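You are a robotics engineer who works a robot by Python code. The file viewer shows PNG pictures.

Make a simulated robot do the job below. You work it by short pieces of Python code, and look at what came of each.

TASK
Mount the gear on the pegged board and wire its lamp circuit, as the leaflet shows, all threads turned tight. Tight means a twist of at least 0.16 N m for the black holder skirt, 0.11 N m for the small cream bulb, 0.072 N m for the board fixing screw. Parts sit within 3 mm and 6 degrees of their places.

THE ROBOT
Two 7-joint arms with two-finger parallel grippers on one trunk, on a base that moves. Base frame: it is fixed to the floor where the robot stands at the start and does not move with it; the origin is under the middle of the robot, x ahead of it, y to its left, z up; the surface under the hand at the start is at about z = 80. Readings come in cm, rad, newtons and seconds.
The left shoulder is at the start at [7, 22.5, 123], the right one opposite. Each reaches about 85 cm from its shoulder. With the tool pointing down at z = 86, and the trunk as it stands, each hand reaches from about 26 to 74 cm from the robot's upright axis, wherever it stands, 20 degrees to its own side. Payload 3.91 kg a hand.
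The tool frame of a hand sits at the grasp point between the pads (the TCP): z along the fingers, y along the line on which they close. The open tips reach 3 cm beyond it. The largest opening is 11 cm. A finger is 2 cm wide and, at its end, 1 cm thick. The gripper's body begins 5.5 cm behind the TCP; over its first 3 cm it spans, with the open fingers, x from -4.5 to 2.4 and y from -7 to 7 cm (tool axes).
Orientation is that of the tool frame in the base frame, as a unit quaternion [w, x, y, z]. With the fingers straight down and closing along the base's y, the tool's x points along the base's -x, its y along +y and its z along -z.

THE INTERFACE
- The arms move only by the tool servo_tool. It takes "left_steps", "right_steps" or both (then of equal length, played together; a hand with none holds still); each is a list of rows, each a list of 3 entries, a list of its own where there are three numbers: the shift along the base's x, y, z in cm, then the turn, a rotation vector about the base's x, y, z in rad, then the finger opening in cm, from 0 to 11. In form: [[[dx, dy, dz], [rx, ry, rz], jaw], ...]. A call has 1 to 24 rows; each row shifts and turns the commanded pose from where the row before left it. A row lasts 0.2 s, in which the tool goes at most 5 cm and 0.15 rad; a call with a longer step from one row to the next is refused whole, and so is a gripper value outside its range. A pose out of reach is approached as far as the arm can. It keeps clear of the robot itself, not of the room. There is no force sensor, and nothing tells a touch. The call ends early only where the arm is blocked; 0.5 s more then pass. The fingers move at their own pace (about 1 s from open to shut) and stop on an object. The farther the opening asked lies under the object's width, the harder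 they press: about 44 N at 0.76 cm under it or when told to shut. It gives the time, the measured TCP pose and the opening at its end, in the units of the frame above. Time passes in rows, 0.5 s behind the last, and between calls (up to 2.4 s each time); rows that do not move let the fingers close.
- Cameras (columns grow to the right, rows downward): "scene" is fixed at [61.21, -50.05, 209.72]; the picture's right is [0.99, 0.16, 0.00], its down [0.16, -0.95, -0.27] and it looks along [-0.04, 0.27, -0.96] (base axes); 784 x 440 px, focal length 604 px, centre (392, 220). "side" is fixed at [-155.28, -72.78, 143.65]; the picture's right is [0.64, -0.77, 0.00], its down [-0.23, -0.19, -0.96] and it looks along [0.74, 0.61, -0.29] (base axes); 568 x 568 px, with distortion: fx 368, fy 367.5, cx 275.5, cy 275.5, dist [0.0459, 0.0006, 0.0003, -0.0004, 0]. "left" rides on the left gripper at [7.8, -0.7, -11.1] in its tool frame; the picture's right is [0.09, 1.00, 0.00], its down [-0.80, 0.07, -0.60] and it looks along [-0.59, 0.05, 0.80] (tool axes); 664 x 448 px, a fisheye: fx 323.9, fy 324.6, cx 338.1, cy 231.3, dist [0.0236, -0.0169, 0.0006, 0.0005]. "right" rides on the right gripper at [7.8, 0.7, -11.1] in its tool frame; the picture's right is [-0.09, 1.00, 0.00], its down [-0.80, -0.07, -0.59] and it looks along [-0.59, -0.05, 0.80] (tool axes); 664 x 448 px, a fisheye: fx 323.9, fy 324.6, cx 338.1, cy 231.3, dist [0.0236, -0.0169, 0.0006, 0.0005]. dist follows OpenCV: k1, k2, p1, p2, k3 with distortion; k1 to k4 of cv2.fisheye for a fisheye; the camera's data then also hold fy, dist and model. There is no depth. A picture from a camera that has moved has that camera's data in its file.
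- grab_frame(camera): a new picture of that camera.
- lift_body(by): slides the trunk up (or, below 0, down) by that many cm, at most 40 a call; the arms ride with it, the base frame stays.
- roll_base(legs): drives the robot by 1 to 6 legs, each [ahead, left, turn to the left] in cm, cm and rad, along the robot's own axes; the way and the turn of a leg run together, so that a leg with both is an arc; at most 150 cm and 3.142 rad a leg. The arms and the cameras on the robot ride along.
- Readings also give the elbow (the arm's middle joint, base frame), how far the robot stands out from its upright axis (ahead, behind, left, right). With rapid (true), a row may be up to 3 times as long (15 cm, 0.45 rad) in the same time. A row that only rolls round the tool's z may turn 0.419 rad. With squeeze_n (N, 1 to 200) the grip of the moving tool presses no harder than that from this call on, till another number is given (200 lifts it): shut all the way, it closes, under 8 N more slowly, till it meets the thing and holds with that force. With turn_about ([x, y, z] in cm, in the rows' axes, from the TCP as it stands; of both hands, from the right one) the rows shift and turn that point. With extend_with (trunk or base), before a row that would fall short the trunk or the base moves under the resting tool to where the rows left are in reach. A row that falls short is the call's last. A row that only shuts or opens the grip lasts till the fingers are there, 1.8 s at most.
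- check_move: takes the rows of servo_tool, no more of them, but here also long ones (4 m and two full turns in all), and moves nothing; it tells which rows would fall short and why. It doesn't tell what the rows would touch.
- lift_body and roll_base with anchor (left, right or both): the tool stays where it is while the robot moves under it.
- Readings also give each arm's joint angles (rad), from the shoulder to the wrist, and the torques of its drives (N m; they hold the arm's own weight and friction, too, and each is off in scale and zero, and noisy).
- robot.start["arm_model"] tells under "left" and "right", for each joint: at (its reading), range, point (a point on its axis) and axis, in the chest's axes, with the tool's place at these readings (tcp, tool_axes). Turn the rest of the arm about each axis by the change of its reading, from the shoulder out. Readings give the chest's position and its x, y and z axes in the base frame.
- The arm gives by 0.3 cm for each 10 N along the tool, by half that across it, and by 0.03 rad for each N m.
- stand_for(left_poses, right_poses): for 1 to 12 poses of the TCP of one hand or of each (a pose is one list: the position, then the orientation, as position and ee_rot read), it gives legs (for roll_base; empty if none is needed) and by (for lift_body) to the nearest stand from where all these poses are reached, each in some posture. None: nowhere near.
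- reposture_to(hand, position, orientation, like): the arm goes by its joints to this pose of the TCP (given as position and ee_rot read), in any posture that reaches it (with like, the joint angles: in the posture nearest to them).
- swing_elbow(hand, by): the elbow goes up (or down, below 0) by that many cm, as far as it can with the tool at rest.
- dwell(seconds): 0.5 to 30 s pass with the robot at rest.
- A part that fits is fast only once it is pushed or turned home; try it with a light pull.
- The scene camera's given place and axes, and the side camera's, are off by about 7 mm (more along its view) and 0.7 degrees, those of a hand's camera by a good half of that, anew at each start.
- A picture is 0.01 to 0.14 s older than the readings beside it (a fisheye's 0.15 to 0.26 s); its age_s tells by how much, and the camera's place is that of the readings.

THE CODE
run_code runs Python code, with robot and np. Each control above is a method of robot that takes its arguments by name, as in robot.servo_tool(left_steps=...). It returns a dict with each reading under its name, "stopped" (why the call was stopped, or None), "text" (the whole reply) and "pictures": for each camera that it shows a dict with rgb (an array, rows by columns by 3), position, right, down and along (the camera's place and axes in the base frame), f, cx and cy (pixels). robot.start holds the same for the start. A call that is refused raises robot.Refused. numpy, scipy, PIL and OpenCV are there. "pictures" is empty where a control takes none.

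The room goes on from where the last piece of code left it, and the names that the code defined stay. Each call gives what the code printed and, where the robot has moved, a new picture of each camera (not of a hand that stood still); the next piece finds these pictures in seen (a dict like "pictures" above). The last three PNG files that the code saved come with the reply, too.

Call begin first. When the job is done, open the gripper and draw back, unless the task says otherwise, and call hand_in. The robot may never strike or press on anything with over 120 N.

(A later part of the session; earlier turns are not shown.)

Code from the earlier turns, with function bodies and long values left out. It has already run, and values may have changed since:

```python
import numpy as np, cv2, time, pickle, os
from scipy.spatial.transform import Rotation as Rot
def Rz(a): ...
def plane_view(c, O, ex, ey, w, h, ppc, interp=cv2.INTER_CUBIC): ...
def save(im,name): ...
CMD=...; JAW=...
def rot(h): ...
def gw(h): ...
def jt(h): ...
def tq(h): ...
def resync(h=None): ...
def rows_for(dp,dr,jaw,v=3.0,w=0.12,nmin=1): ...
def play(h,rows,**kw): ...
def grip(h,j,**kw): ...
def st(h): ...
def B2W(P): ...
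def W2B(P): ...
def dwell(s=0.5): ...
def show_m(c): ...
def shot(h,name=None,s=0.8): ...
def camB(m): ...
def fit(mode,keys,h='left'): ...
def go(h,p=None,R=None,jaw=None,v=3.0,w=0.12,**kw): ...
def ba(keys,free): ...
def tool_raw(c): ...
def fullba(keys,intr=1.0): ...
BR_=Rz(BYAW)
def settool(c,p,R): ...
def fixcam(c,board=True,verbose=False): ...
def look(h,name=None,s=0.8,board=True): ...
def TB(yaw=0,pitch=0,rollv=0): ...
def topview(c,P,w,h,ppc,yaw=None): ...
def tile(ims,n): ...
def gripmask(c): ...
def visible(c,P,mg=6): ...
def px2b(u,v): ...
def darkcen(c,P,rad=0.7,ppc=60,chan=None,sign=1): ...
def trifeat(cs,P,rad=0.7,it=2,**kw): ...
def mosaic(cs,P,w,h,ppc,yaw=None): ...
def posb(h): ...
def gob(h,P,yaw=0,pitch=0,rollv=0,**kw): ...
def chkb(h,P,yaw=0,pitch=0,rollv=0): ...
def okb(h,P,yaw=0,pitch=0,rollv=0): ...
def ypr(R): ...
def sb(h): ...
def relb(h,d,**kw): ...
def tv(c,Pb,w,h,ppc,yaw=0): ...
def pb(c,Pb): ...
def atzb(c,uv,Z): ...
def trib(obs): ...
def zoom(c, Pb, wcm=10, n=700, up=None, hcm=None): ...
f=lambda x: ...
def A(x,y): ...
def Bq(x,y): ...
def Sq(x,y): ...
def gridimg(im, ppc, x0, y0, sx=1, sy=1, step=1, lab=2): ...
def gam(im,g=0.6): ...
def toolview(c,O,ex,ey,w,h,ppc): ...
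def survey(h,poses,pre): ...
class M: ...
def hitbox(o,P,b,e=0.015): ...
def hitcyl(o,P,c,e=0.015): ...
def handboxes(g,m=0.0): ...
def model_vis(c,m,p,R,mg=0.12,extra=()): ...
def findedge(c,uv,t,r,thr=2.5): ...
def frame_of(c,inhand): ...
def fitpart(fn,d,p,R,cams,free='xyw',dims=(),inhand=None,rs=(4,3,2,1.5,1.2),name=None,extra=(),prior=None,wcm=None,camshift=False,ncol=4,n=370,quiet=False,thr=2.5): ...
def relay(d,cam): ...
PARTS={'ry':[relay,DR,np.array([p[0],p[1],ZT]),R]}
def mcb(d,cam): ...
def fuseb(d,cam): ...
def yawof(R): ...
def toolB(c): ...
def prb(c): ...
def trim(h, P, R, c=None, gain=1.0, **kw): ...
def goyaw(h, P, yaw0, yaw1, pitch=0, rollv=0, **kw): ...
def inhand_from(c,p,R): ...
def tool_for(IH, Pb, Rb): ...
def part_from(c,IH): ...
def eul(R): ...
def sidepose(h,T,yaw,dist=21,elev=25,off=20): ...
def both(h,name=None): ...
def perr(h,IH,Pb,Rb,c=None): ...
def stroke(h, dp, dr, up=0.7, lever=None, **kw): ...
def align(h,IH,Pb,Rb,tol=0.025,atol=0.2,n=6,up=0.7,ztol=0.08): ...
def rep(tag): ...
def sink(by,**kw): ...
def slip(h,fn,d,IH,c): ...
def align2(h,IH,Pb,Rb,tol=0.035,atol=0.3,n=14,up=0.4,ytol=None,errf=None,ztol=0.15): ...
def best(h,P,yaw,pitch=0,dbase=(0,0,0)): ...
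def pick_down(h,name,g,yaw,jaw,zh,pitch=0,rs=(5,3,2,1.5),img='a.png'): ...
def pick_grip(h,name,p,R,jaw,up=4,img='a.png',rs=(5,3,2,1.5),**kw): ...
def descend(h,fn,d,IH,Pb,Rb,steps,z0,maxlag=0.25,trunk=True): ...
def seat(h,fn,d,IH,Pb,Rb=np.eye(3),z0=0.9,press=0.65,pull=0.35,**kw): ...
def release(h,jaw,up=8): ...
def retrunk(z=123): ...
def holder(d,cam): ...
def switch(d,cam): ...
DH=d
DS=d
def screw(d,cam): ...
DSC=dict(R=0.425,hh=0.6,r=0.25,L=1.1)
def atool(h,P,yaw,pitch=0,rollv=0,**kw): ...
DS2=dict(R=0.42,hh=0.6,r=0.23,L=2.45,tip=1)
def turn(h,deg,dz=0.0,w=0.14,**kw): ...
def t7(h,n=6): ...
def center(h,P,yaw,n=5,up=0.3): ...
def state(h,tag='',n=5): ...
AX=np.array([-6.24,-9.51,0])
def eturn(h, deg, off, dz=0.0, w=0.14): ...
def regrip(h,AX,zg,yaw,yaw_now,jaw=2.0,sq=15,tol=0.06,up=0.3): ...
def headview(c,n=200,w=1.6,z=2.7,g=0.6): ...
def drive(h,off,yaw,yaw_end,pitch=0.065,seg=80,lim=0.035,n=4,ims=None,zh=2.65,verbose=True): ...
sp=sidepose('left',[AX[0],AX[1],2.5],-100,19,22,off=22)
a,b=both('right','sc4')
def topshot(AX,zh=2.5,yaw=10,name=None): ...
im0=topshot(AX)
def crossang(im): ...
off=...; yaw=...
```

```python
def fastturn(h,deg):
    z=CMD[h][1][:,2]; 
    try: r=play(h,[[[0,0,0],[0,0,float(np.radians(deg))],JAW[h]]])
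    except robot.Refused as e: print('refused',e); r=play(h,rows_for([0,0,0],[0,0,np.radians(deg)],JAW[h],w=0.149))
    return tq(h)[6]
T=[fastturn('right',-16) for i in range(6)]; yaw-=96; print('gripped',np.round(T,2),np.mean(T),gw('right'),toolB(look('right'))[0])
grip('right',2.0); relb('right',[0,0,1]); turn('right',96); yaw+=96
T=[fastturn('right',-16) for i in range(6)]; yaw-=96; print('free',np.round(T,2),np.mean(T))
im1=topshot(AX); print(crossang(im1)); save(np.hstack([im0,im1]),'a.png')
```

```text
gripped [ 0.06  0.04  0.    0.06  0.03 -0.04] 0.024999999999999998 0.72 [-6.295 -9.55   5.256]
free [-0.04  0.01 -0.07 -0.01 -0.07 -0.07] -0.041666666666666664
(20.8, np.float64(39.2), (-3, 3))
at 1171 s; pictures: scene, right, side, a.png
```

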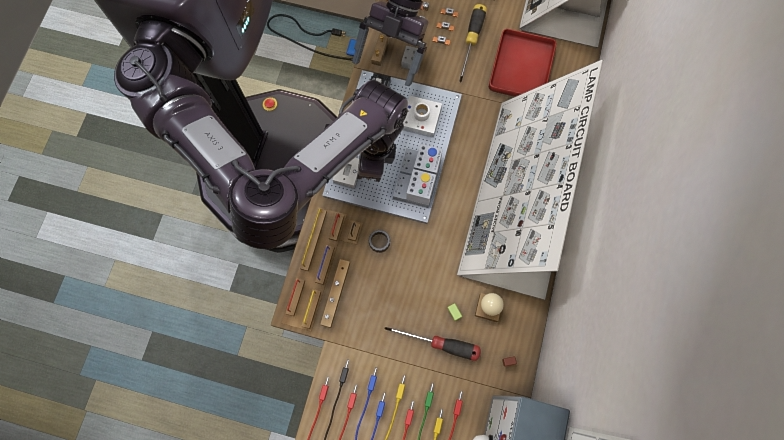

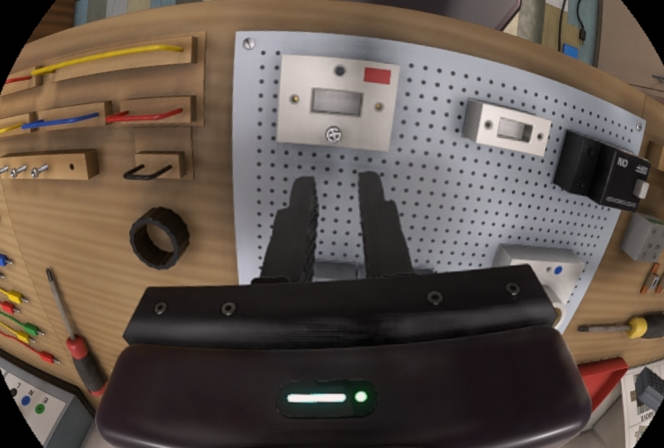

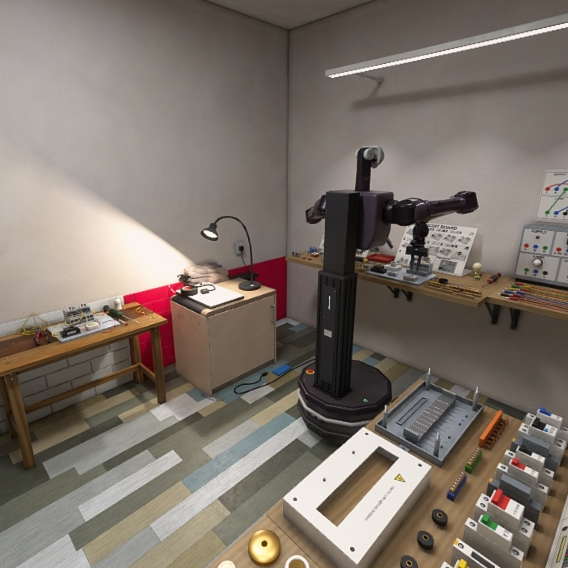

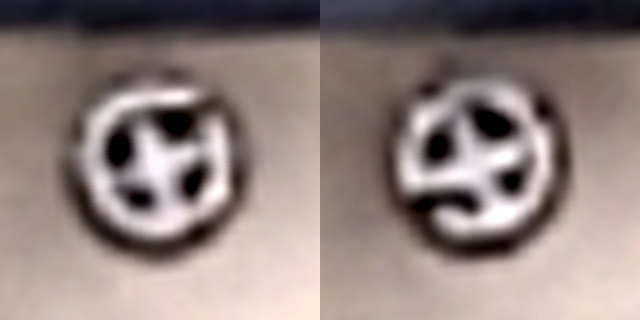

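```python
gob('right',AX+[0,0,6.5],130,jaw=2.0); center('right',AX+[0,0,5.9],240,n=4)
off=regrip('right',AX,5.19,240,240,sq=200); yaw=240
print('base',round(t7('right',8),3))
T=[]
for i in range(10): T.append(fastturn('right',-12)); print(T[-1],gw('right'),posb('right')[2].round(2),end=' | ')
yaw-=120; print('gripped',np.mean(T),toolB(look('right'))[0])
grip('right',2.0); relb('right',[0,0,1])
im2=topshot(AX); print(crossang(im2)); save(np.hstack([im0,im1,im2]),'a.png')
```

```text
center [[-0.1, 0.1, -0.44], [0.21, -0.08, -0.03], [-0.03, 0.0, 0.1], [-0.03, -0.02, 0.02], [-0.09, -0.08, -0.03]]
regrip tries 3 p [-6.288 -9.568  5.225] gw 0.73
base -0.049
0.06 0.74 5.26 | 0.05 0.74 5.26 | 0.07 0.74 5.26 | 0.14 0.74 5.36 | 0.08 0.75 5.37 | 0.06 0.79 5.37 | 0.06 0.71 5.17 | 0.07 0.7 5.17 | 0.08 0.71 5.17 | 0.06 0.7 5.17 | gripped 0.073 [-6.221 -9.544  5.254]
(67.8, np.float64(34.2), (-3, 3))
at 1213 s; pictures: scene, side, a.png
```

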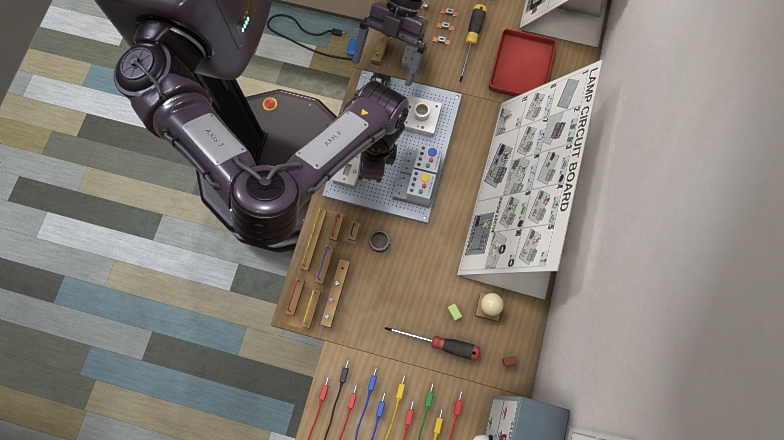

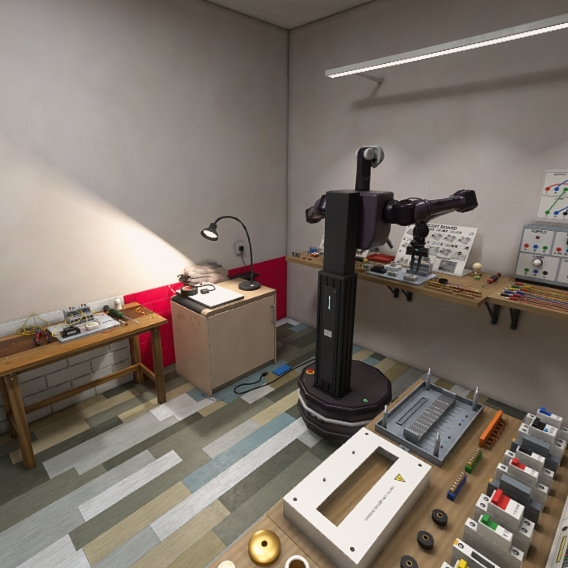

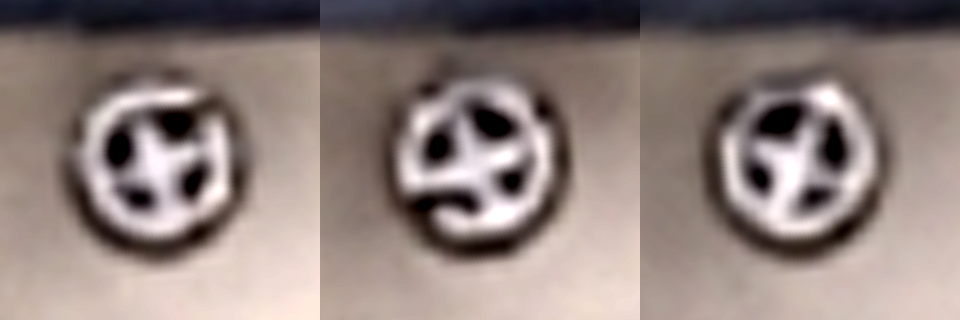

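```python
lib = r'''
def pick_screw(i):
    h='right'; S=np.array([-2.95,-30.6-3.6*i,2.0])
    gob(h,[S[0],S[1]+3,10],180,jaw=2.4); gob(h,[S[0],S[1],6.0],180); c=look(h)
    _,S1,_=fitpart(screw,DSC,S,np.eye(3),[c],free='xy',rs=(3,2,1.5))
    if np.linalg.norm(S1-S)<0.15: S=(S+S1)/2
    z,c=atool(h,[S[0],S[1],4.2],180,tol=0.06,n=8)
    grip(h,0.0,squeeze_n=20); dwell(0.5); c=look(h); prb(c)
    _,p,R=fitpart(screw,DSC,S,np.eye(3),[c],free='xy',rs=(3,2,1.5),name='a.png',n=250)
    IH=inhand_from(c,p,np.eye(3)); print('in hand',IH[0],'from rack',inhand_from(c,S,np.eye(3))[0])
    for k in range(3): sink(0.6)
    relb(h,[0,0,4],v=1); retrunk(); c=look(h)
    _,ip,iR=fitpart(screw,DSC,IH[0],IH[1],[c],free='xy',inhand=h,rs=(3,2,1.5))
    return (np.array([ip[0],0.012,IH[0][2]+3.0]),(BR_.T@TB(180)).T)
def put_screw(IT,HOLE,yaw=180,via=12):
    h='right'; Rb=Rz(yaw-180)
    gob(h,[HOLE[0],min(HOLE[1],-18),via],yaw); gob(h,[HOLE[0],HOLE[1],via],yaw); gob(h,[HOLE[0],HOLE[1],8.6],yaw,v=1.5)
    z,c=align2(h,IT,HOLE+[0,0,0.4],Rb,tol=0.035,n=25); H0=HOLE*[1,1,0]
    z,c=descend(h,None,None,IT,H0,Rb,[z-2.2,0.25,0.3],z,maxlag=0.15)
    if part_from(c,IT)[0][2]>1.8: return False
    zt=5.3-IT[0][2]
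    z,c=descend(h,None,None,IT,H0,Rb,[0.6,0.6,z-1.2-zt],z,maxlag=0.15)
    return True
'''
open('lib22.py','w').write(lib); exec(lib)
c=look('right'); _,p,R=fitpart(switch,DS,*PARTS['switch'][2:],[c],free='xyw'); PARTS['switch'][2:]=[p,R]; HOLE=p+R@[-1.75,0,2.13]; print(HOLE)
gob('right',[-3,-15,10],100)
IT=pick_screw(1); print(IT[0])
```

```text
fit p [-7.974 -9.49   0.   ] zxy [-0.316  0.     0.   ] {} sd [0.004 0.004 0.    0.    0.    0.123] 117/124:0.22
[-9.723 -9.481  2.13 ]
fit p [ -2.947 -34.208   2.   ] zxy [-0.  0.  0.] {} sd [0.014 0.008 0.    0.    0.    0.   ] 30/32:0.26
align [0.15 0.17 0.04] err [ 0.04  -0.008  0.046] [ 0.028 -0.221 -0.044] dots 83
right tool [ -3.037 -34.195   4.129] ypr [-179.945   -0.451   -0.242] gw 0.83 dots 87
fit p [ -2.912 -34.204   2.   ] zxy [-0.  0.  0.] {} sd [0.017 0.011 0.    0.    0.    0.   ] 11/11:0.17
in hand [0.142 0.018 2.128] from rack [0.105 0.018 2.128]
chest [11.29, 13.37, 123.05] None
fit p [0.168 0.048 2.128] zxy  {} sd [0.016 0.012 0.    0.    0.    0.   ] 12/13:0.19
[0.168 0.012 5.128]
at 1235 s; pictures: scene, right, left, side, a.png
```

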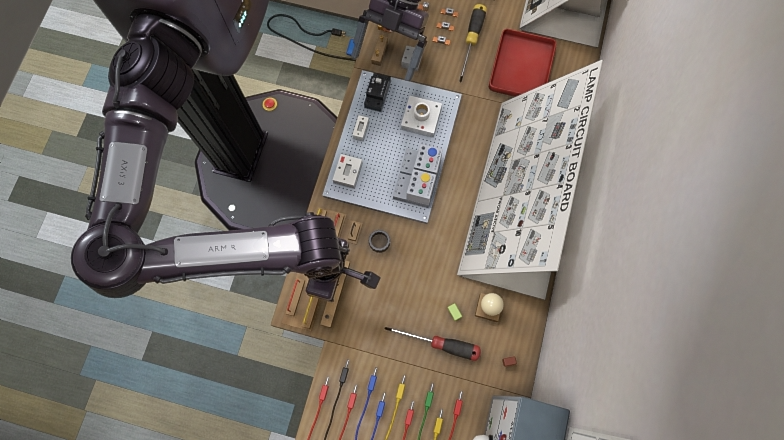

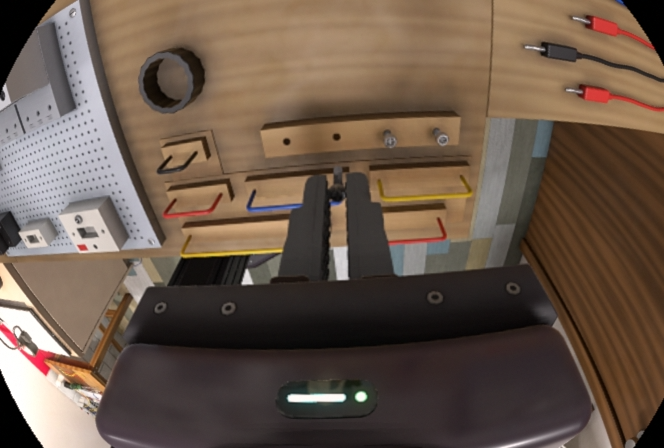

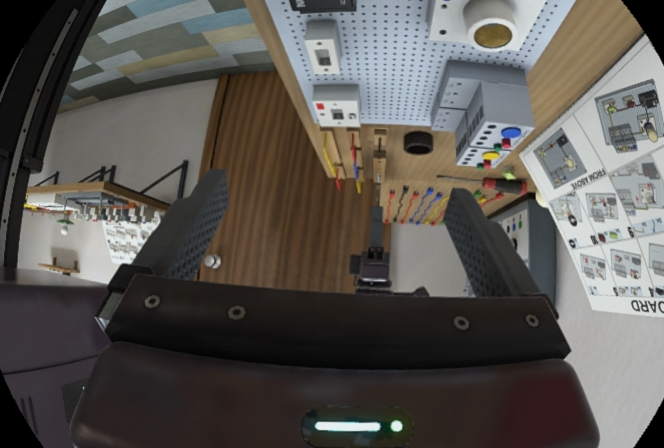

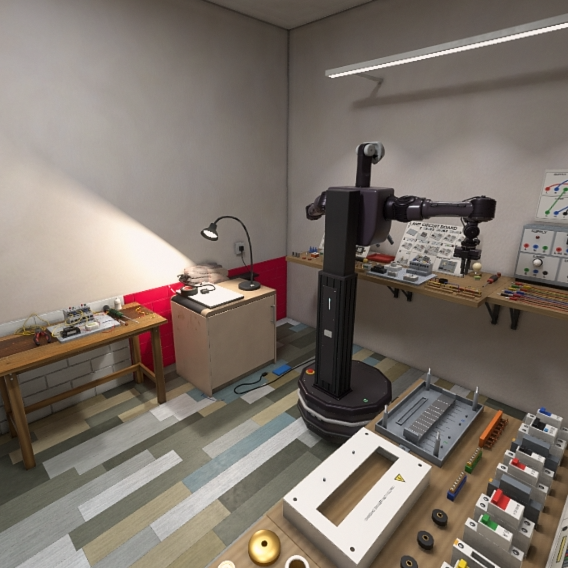

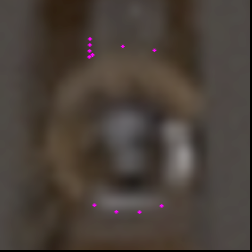

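```python
lib = r'''
def side_tip(IT,HOLE,yawR=180,yawL=-90,dist=23,elev=20,z=8.9):
    gob('right',[HOLE[0],HOLE[1],z],yawR,v=2)
    sp=sidepose('left',[HOLE[0],HOLE[1],z-5.3],yawL,dist,elev)
    if not okb('left',*sp): return IT
    gob('left',*sp); a,b=both('right'); top=IT[0]-[0,0,3.0]
    d,ip,iR=fitpart(screw,DS2,top,IT[1],[a,b],free='xyzuv',inhand='right',rs=(2,1.5,1.2),prior=[.2,.03,.1,1,1,1])
    tip=ip+iR@[0,0,-3.05]; print('tip in tool',tip,'tilt',np.degrees(Rot.from_matrix(iR@IT[1].T).as_rotvec()),'dots',a['nd'],b['nd'])
    pp=part_from(a,(tip,iR))[0]; ex=BR_@Rz(yawR)@[1,0,0.]
    save(np.hstack([gridimg(plane_view(b,B2W(pp+[0,0,1]),ex,[0,0,-1],3,4,110),110,0,1,1,-1,0.25,0.5),gridimg(toolview(a,tip-[0,0,1],[0,1,0],[0,0,1],3,4,110),110,0,1,1,-1,0.25,0.5)]),'a.png')
    return (tip,IT[1])
'''
open('lib23.py','w').write(lib); exec(lib)
gob('right',[-6,-20,11],180)
IT=side_tip(IT,HOLE)
```

```text
fit p [0.111 0.015 2.223] zxy  {} sd [0.021 0.015 0.034 0.443 0.581 0.   ] 21/16:0.14 18/18:0.17
tip in tool [0.093 0.016 5.273] tilt [-0.032 -0.333  0.   ] dots 244 187
at 1241 s; pictures: scene, right, left, side, a.png
```

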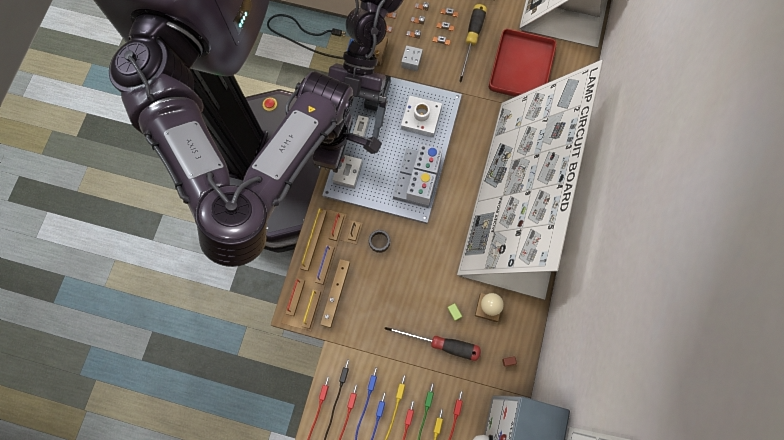

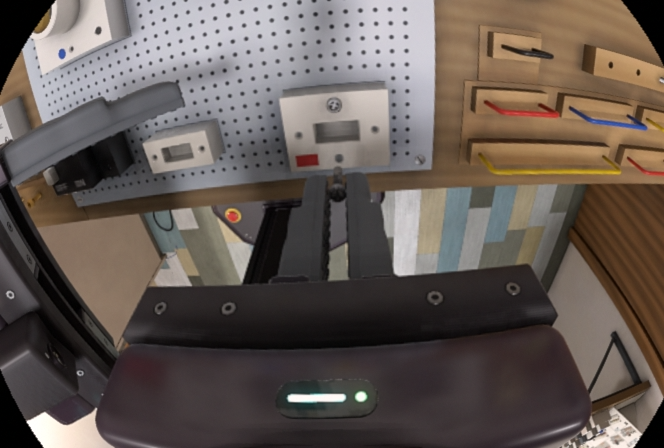

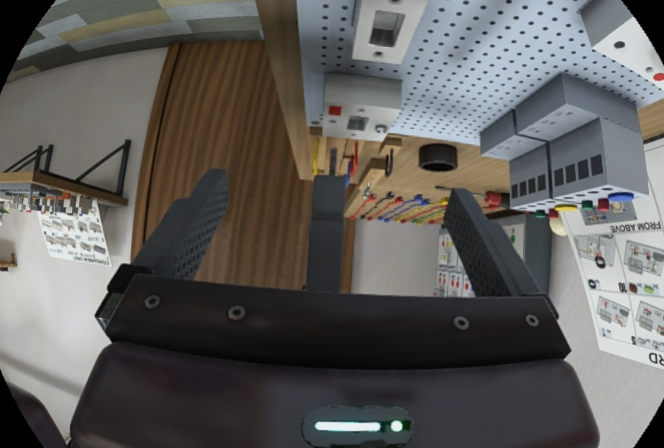

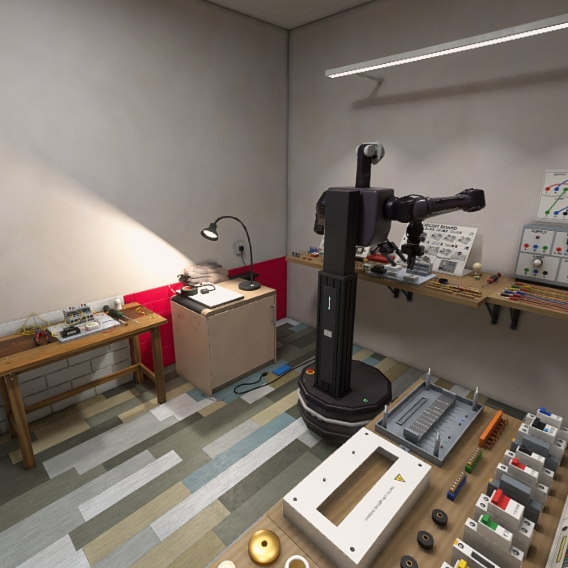

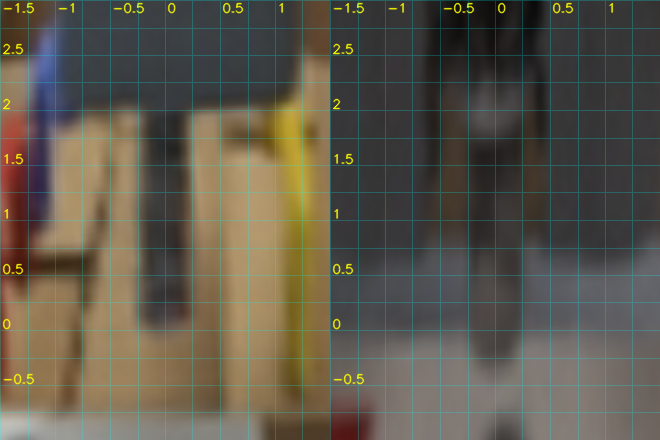

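```python
lib = r'''
def put_screw(IT,HOLE,yaw=180):
    h='right'; Rb=Rz(yaw-180)
    z,c=align2(h,IT,HOLE+[0,0,0.4],Rb,tol=0.035,n=25); H0=HOLE*[1,1,0]
    z,c=descend(h,None,None,IT,H0,Rb,[z-2.2,0.25,0.3],z,maxlag=0.15)
    if part_from(c,IT)[0][2]>1.8: return False
    zt=5.28-IT[0][2]
    z,c=descend(h,None,None,IT,H0,Rb,[0.6,0.6,z-1.2-zt],z,maxlag=0.15)
    return part_from(c,IT)[0][2]<zt+0.15
'''
exec(lib)
relb('left',[0,14,7],v=2)
ok=put_screw(IT,HOLE); print(ok)
if ok:
    grip('right',1.6); relb('right',[0,0,0.5]); c=look('right'); save(zoom(c,HOLE+[0,0,0.5],3,300),'a.png')
```

```text
align [0.24 0.18 0.03] err [ 0.008 -0.027 -0.029] [0.134 0.093 0.054] dots 284
cmd z 2.20 part-seat [0.004 0.027 2.186] [-0.1 -0.1 -0.1]  gw 0.83 tq [11.   1.2  5.   1.  -0. ]
cmd z 1.95 part-seat [-0.002  0.028  1.924] [-0.  -0.1 -0.1]  gw 0.83 tq [11.1  1.5  4.9  0.7 -0. ]
cmd z 1.65 part-seat [-0.023  0.016  1.657] [-0.1 -0.1 -0.1]  gw 0.83 tq [11.4  1.5  5.2  1.  -0. ]
cmd z 1.05 part-seat [-0.015  0.019  1.077] [-0.1 -0.1 -0.1]  gw 0.83 tq [11.2  1.2  5.2  1.  -0. ]
cmd z 0.45 part-seat [-0.023  0.021  0.453] [-0.1 -0.1 -0.1]  gw 0.83 tq [11.   1.2  5.1  0.9 -0. ]
cmd z 0.01 part-seat [-0.027 -0.002  0.013] [-0.1 -0.2 -0.1]  gw 0.83 tq [11.   1.1  5.3  1.2  0.2]
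True
at 1259 s; pictures: scene, right, left, side, a.png
```

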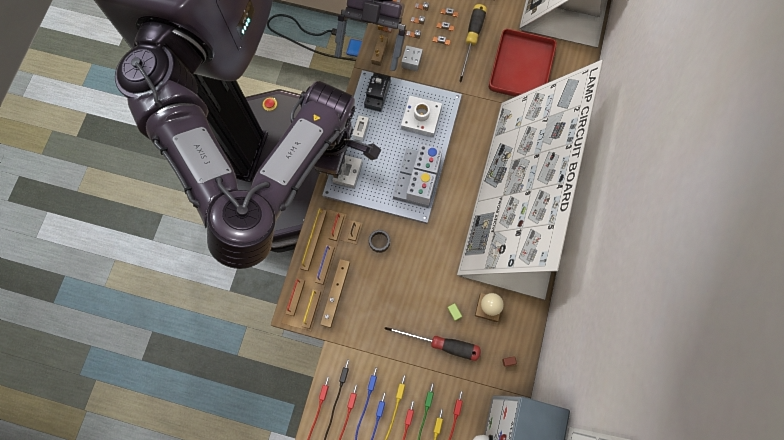

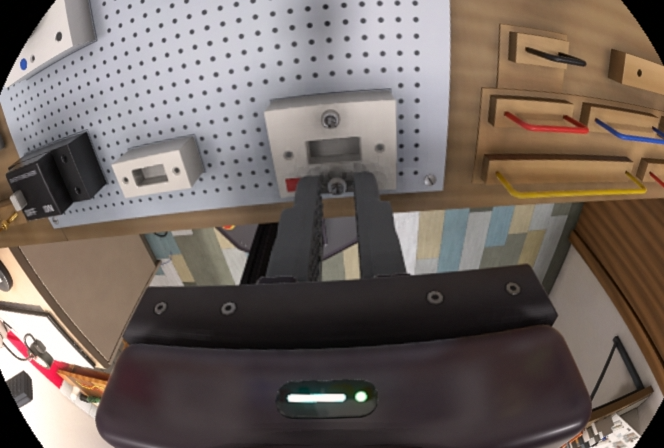

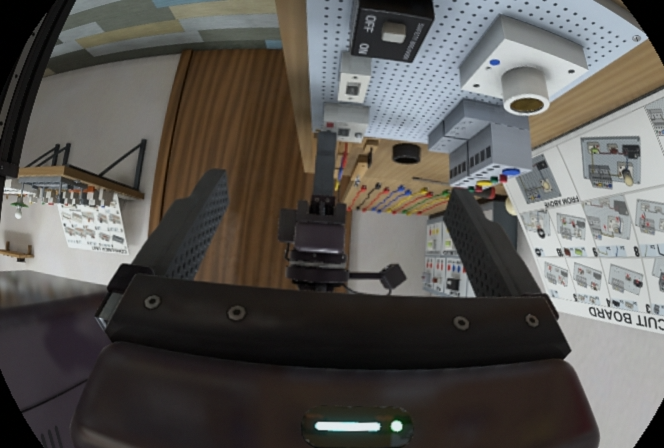

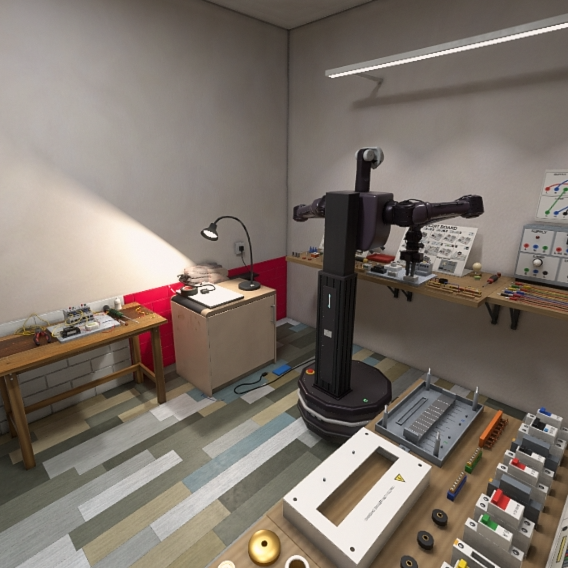

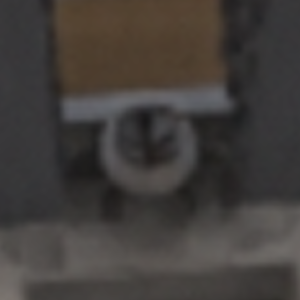

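```python
lib = r'''
def drive2(h,off,yaw,yaw_end,pitch=0.065,seg=20):
    T=[]; G=[]; z0=toolB(look(h,s=0))[0][2]
    while yaw-yaw_end>1:
        a=min(seg,yaw-yaw_end); off=eturn(h,-a,off,-pitch*a/360,w=0.149); yaw-=a; T.append(tq(h)[6]); G.append(gw(h))
        e=np.degrees(Rot.from_matrix(rot(h)@TB(yaw).T).as_rotvec())
        if abs(e[2])>4: print('yaw short',e); resync(h); yaw+=e[2]; break
    c=look(h); print('  T',np.round(np.array(T)*100).astype(int).tolist(),'mean %.3f'%np.mean(T),'z %.3f->%.3f'%(z0,toolB(c)[0][2]),'gw',min(G),max(G))
    return off,yaw,np.array(T)
def run_down(AX,yaw,hi=330,lo=10,jaw=1.6,zs=(5.36,5.3,5.26,5.24,5.22,5.2),sq=200):
    h='right'; n=0
    for zg in zs:
        off=regrip(h,AX,zg,hi,yaw,jaw=jaw,sq=sq)
        if zg==zs[0]: relb(h,[0,0,-0.08])
        off,yaw,T=drive2(h,off,hi,lo,pitch=0.065 if zg>5.25 else 0.03)
        if T[-6:].mean()>0.04: break
    return off,yaw,T
'''
open('lib24.py','w').write(lib); exec(lib)
AX=np.array([HOLE[0]-0.01,HOLE[1]-0.01,0])
rows=rows_for([0,0,0],[0,0,np.radians(150)],1.6,w=0.149); print(robot.check_move(right_steps=rows)['text'][:300])
rows=rows_for([0,0,0],[0,0,np.radians(-170)],1.6,w=0.149); print(robot.check_move(right_steps=rows)['text'][:300]); print(jt('right'))
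```

```text
every row is in reach
every row is in reach
[ 1.745  0.792 -2.051  2.292 -1.223 -0.141 -0.129]
at 1259 s; pictures: scene, side
```

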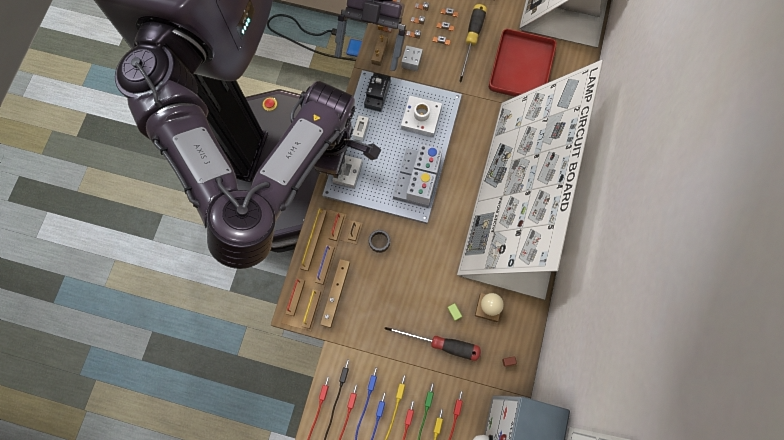

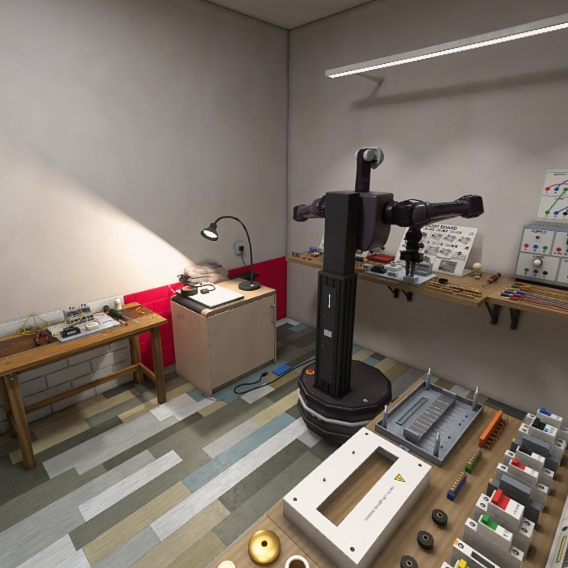

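```python
relb('right',[0,0,0.4]); center('right',AX+[0,0,6.1],180,n=4)
off,yaw,T=run_down(AX,180)
```

```text
center [[0.11, 0.02, -0.14], [-0.03, -0.02, 0.08], [-0.01, 0.01, 0.04], [-0.0, -0.02, -0.02]]
regrip tries 4 p [-9.734 -9.493  5.327] gw 0.79
  T [-1, -1, 1, -1, 0, 1, 0, 0, 2, 1, -8, 0, -1, 3, 0, 2] mean -0.001 z 5.328->5.255 gw 0.79 0.79
regrip tries 2 p [-9.727 -9.489  5.272] gw 0.75
  T [-2, -4, -9, -6, 0, -3, -3, -6, -2, 0, -3, 1, 1, 2, -7, 2] mean -0.024 z 5.272->5.245 gw 0.75 0.76
regrip tries 3 p [-9.748 -9.475  5.166] gw 0.76
  T [2, 2, 0, -2, -4, 0, 2, 0, 2, -4, 3, -4, 2, -3, 2, 7] mean 0.003 z 5.166->5.159 gw 0.76 0.76
regrip tries 1 p [-9.712 -9.503  5.312] gw 0.72
  T [-3, -4, -8, 0, -6, 1, -5, 0, 2, -5, -2, -1, 3, 1, -2, 1] mean -0.018 z 5.311->5.271 gw 0.72 0.72
regrip tries 3 p [-9.706 -9.505  5.212] gw 0.78
  T [-5, -3, 2, -5, 4, -3, -5, 3, 3, 3, 7, 4, 10, 7, 5, 0] mean 0.017 z 5.212->5.248 gw 0.69 0.78
at 1428 s; pictures: scene, right, side
```

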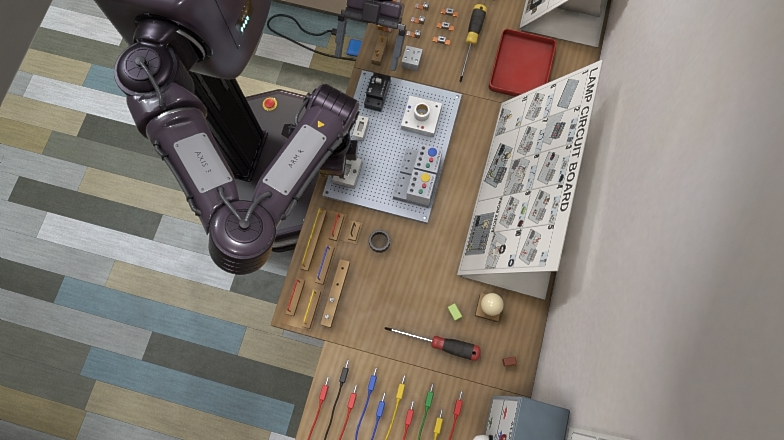

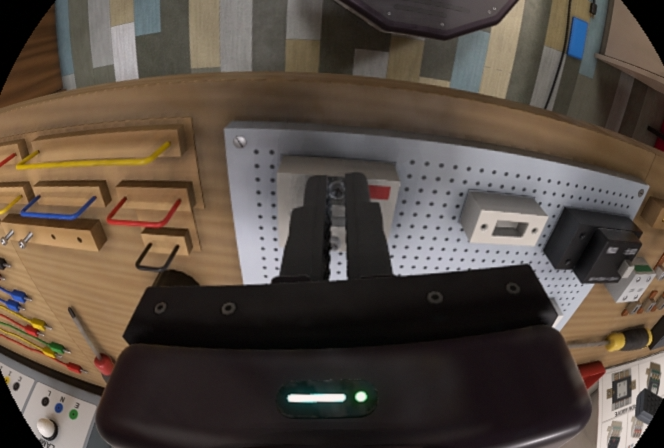

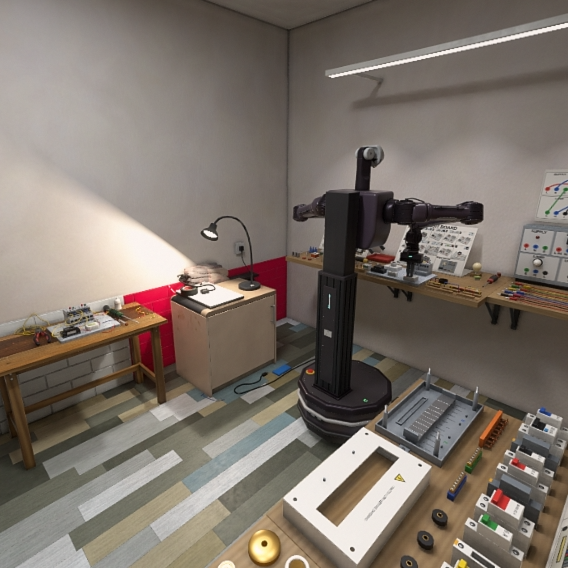

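```python
AXS={'s1':np.array([-6.25,-9.505,0]),'s2':AX.copy()}
grip('right',2.4); relb('right',[0,0,5],v=1.5); retrunk()
gob('right',[-5,-18,11],100)
IT=pick_screw(2)
gob('right',[-6,-20,11],180)
IT=side_tip(IT,np.array([-8.5,-9.5,0]))
```

```text
chest [11.15, 13.49, 122.86] None
fit p [ -2.925 -37.805   2.   ] zxy [-0.  0.  0.] {} sd [0.013 0.008 0.    0.    0.    0.   ] 24/32:0.13
align [0.23 0.15 0.1  0.05] err [ 0.048  0.012 -0.117] [-0.033  0.146  0.143] dots 42
right tool [ -3.016 -37.86    4.33 ] ypr [179.767   0.413  -0.379] gw 0.78 dots 40
fit p [ -3.008 -37.79    2.   ] zxy [-0.  0.  0.] {} sd [0.019 0.015 0.    0.    0.    0.   ] 11/14:0.14
in hand [-0.009 -0.054  2.33 ] from rack [ 0.061 -0.042  2.33 ]
chest [11.16, 13.35, 123.25] None
fit p [-0.001 -0.022  2.33 ] zxy  {} sd [0.018 0.02  0.    0.    0.    0.   ] 9/11:0.25
fit p [0.024 0.005 2.451] zxy  {} sd [0.019 0.017 0.035 0.645 0.58  0.   ] 9/15:0.61 18/20:0.16
tip in tool [-0.001 -0.009  5.501] tilt [ 0.262 -0.477  0.001] dots 238 192
at 1463 s; pictures: scene, right, left, side, a.png
```

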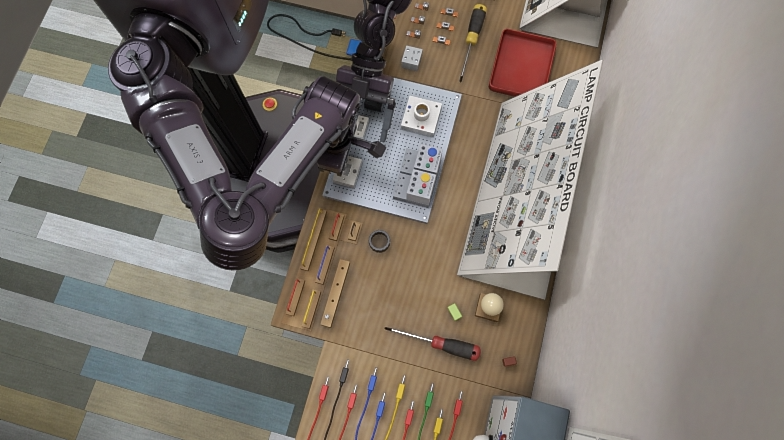

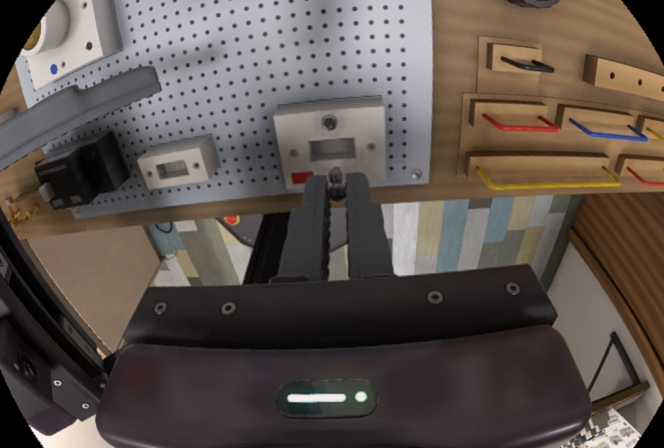

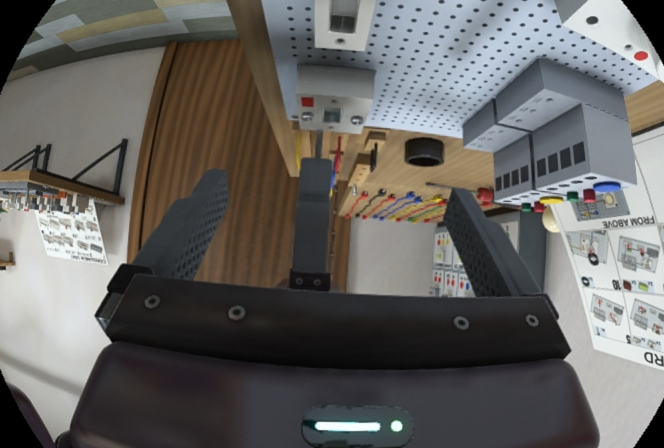

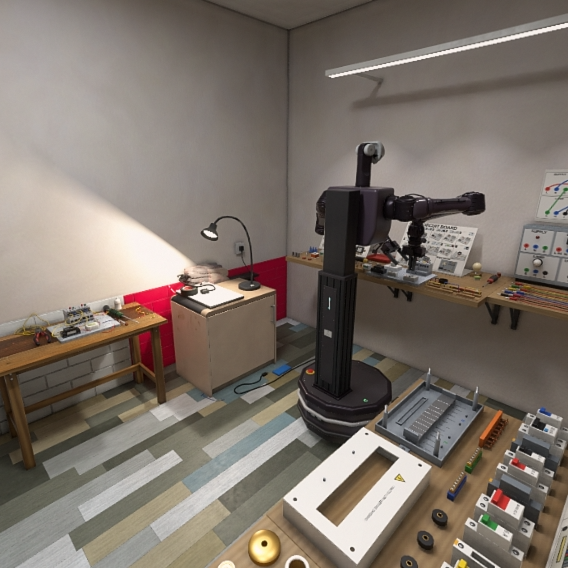

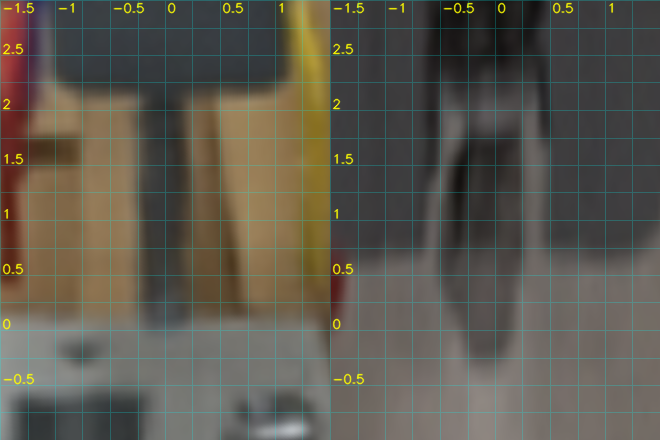

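```python
relb('left',[0,14,8],v=2); gob('left',[-4,32,18],-90,-40)
gob('right',[-2,0,13],180); gob('right',[7.3,10.4,13],180); gob('right',[7.3,10.4,9.0],180,v=1.5)
c=look('right'); prb(c)
_,p,R=fitpart(holder,DH,[4.5,7.6,0],np.eye(3),[c],free='xyw'); PARTS['holder'][2:]=[p,R]; HOLE=p+R@[2.8,2.8,2.13]; print(HOLE)
save(gridimg(gam(toolview(c,IT[0]-[0,0,1],[0,1,0],[0,0,1],3,4,150)),150,0,1,1,-1,0.25,0.5),'a.png')
```

```text
right tool [ 7.323 10.649  9.043] ypr [179.936   0.123   0.165] gw 0.78 dots 278
fit p [4.456 7.606 0.   ] zxy [0.012 0.    0.   ] {} sd [0.006 0.005 0.    0.    0.    0.116] 108/112:0.20
[ 7.255 10.406  2.13 ]
at 1473 s; pictures: scene, right, left, side, a.png
```

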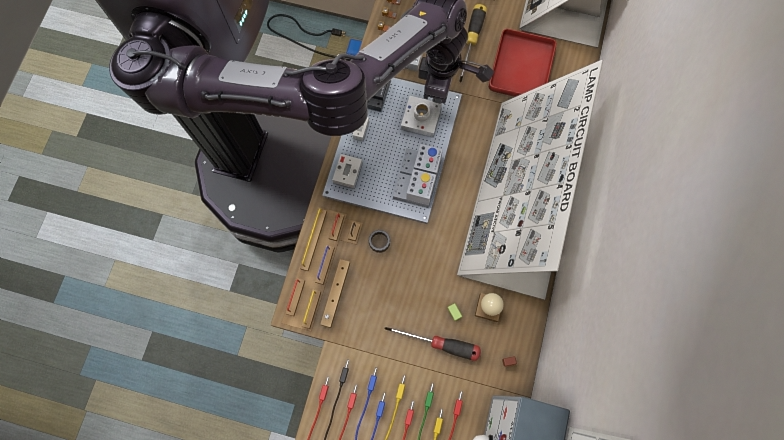

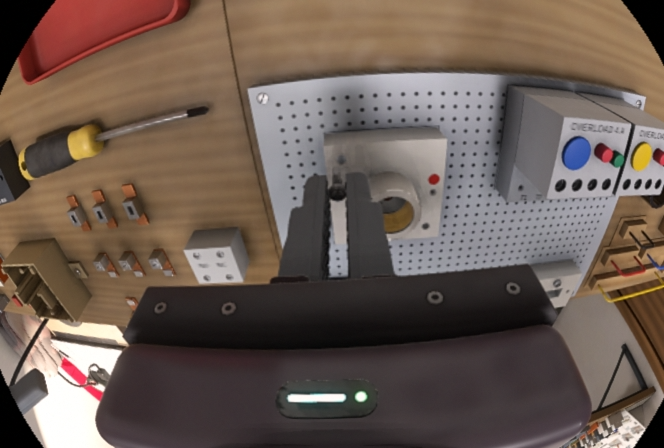

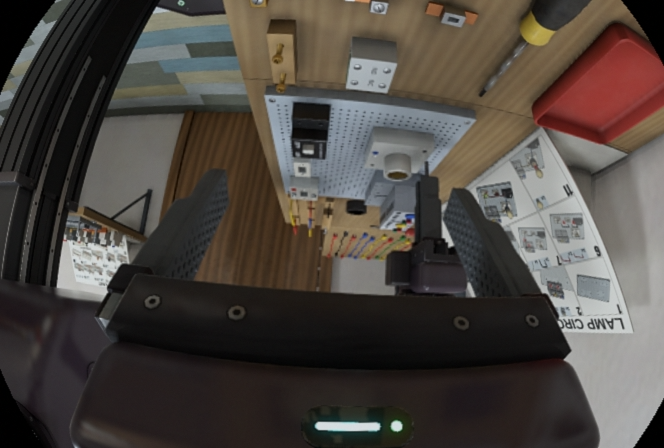

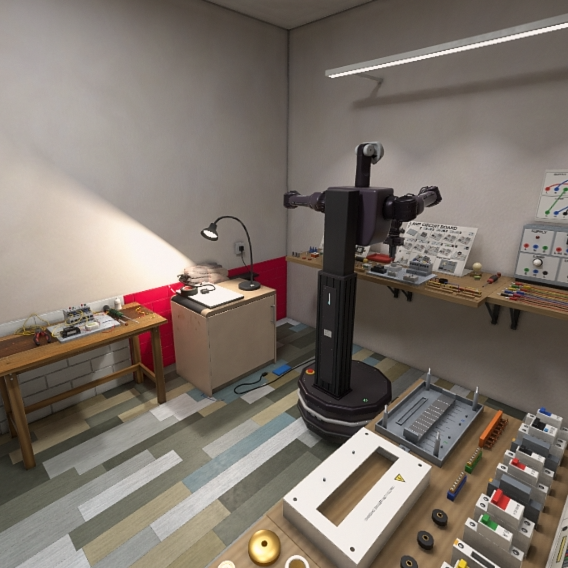

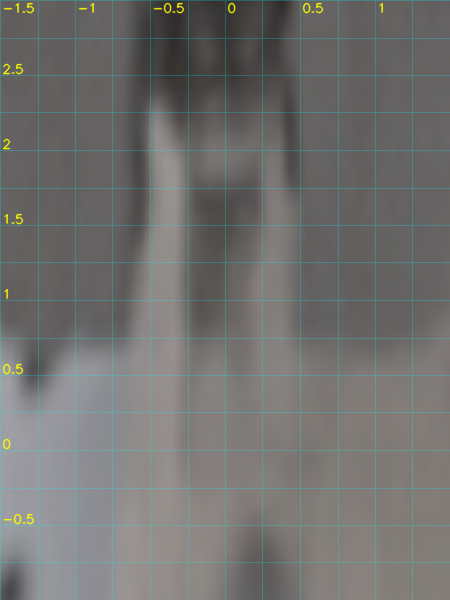

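```python
lib = r'''
def put_screw(IT,HOLE,yaw=180):
    h='right'; Rb=Rz(yaw-180)
    z,c=align2(h,IT,HOLE+[0,0,0.4],Rb,tol=0.035,n=25); H0=HOLE*[1,1,0]
    z,c=descend(h,None,None,IT,H0,Rb,[z-2.2,0.25,0.3],z,maxlag=0.15)
    if part_from(c,IT)[0][2]>1.8: return False
    zt=max(5.28-IT[0][2],-0.12)
    z,c=descend(h,None,None,IT,H0,Rb,[0.6,0.6,z-1.2-zt],z,maxlag=0.15)
    return part_from(c,IT)[0][2]<zt+0.15
def swing_ok(h,degs):
    for dg in degs: print(dg,robot.check_move(**{h+'_steps':rows_for([0,0,0],[0,0,np.radians(dg)],JAW[h],w=0.149)})['text'][:200])
    print(jt(h))
'''
exec(lib)
IT=(np.array([0.0,-0.02,5.5]),IT[1]); HOLE=np.array([7.27,10.41,2.13])
ok=put_screw(IT,HOLE); print(ok)
if ok:
    grip('right',1.4); relb('right',[0,0,0.5]); c=look('right'); save(zoom(c,HOLE+[0,0,0.5],3,300),'a.png'); swing_ok('right',[120,-190])
```

```text
align [0.25 0.16 0.04 0.11 0.1  0.07 0.07 0.03] err [-0.029  0.016 -0.051] [0.152 0.086 0.074] dots 252
cmd z 2.20 part-seat [-0.028  0.025  2.198] [-0.1 -0.1 -0.1]  gw 0.78 tq [17.9  2.9  5.8 -2.1  0. ]
cmd z 1.95 part-seat [-0.024  0.02   1.999] [-0.1 -0.2 -0.1]  gw 0.78 tq [17.   2.5  5.8 -2.5  0. ]
cmd z 1.65 part-seat [-0.006 -0.019  1.677] [-0.1 -0.1 -0.1]  gw 0.78 tq [17.4  2.6  5.8 -2.1 -0. ]
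cmd z 1.05 part-seat [-0.03  -0.005  1.07 ] [-0.1 -0.1 -0.1]  gw 0.78 tq [17.2  2.6  6.  -2.  -0. ]
cmd z 0.45 part-seat [-0.018  0.033  0.406] [-0.1 -0.2 -0.1]  gw 0.78 tq [17.6  3.2  5.9 -1.7  0. ]
cmd z -0.12 part-seat [ 0.001  0.003 -0.164] [-0.1 -0.2 -0.2]  gw 0.78 tq [17.2  3.3  5.9 -1.7 -0.2]
True
120 every row is in reach
-190 every row is in reach
[ 1.705 -0.012 -2.005  1.307 -1.182  0.236 -0.236]
at 1498 s; pictures: scene, right, left, side, a.png
```

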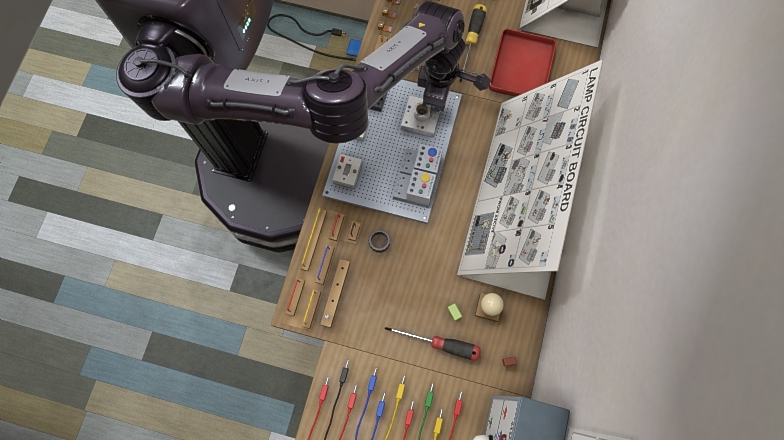

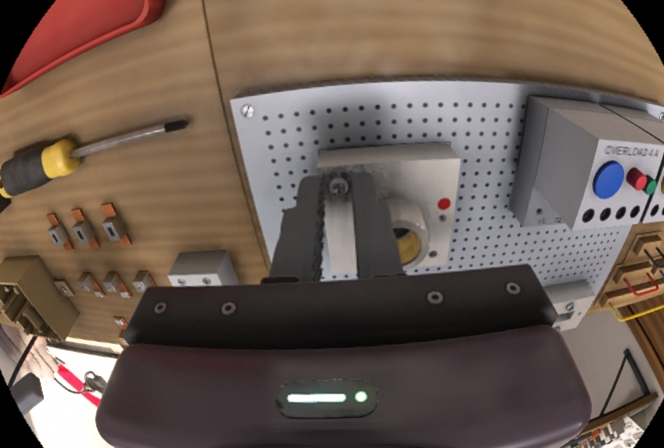

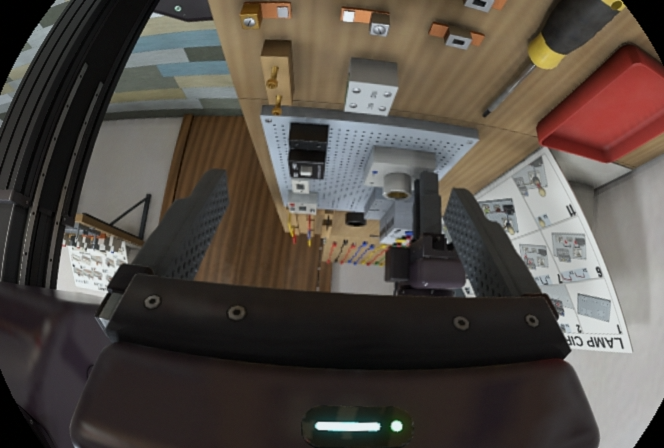

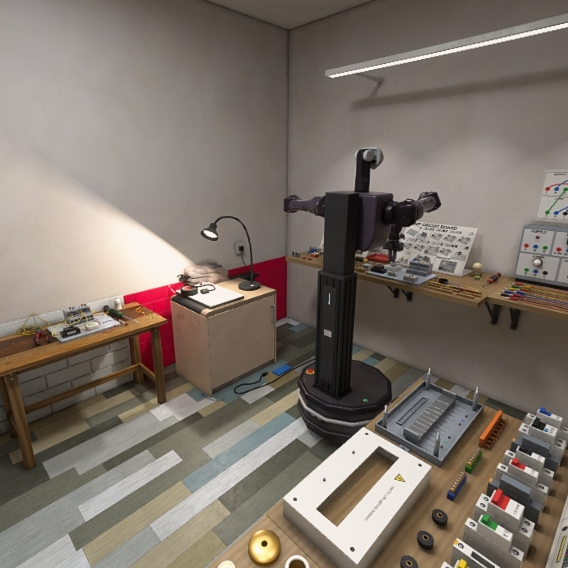

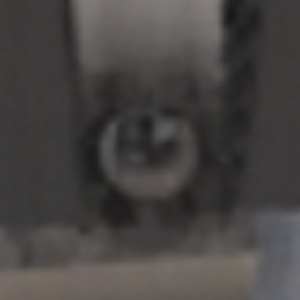

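```python
AXS['h1']=np.array([7.28,10.41,0])
relb('right',[0,0,7],v=1.5); retrunk()
gob('right',[-3,-10,13],180,jaw=2.4)
IT=pick_screw(3)
gob('right',[-6,-20,11],180)
gob('left',[-5,14,18],-90,-45)
IT=side_tip(IT,np.array([-3.5,-9.5,0]))
```

```text
chest [11.21, 13.75, 122.67] None
fit p [ -2.824 -41.342   2.   ] zxy [-0.  0.  0.] {} sd [0.016 0.016 0.    0.    0.    0.   ] 25/32:0.53
align [0.27 0.01] err [ 0.011 -0.007  0.063] [ 0.052 -0.023 -0.046] dots 0
right tool [ -2.969 -41.384   4.138] ypr [-179.94    -0.02    -0.009] gw 0.79 dots 0
fit p [ -2.843 -41.433   2.   ] zxy [-0.  0.  0.] {} sd [0.016 0.012 0.    0.    0.    0.   ] 8/12:0.07
in hand [0.126 0.049 2.138] from rack [ 0.083 -0.013  2.138]
chest [11.22, 13.46, 123.09] None
fit p [0.11  0.053 2.138] zxy  {} sd [0.019 0.013 0.    0.    0.    0.   ] 11/12:0.15
fit p [0.023 0.016 2.132] zxy  {} sd [0.024 0.016 0.039 0.467 0.612 0.   ] 13/15:0.18 15/16:0.28
tip in tool [0.023 0.018 5.182] tilt [-0.033 -0.006  0.   ] dots 354 180
at 1532 s; pictures: scene, right, left, side, a.png
```

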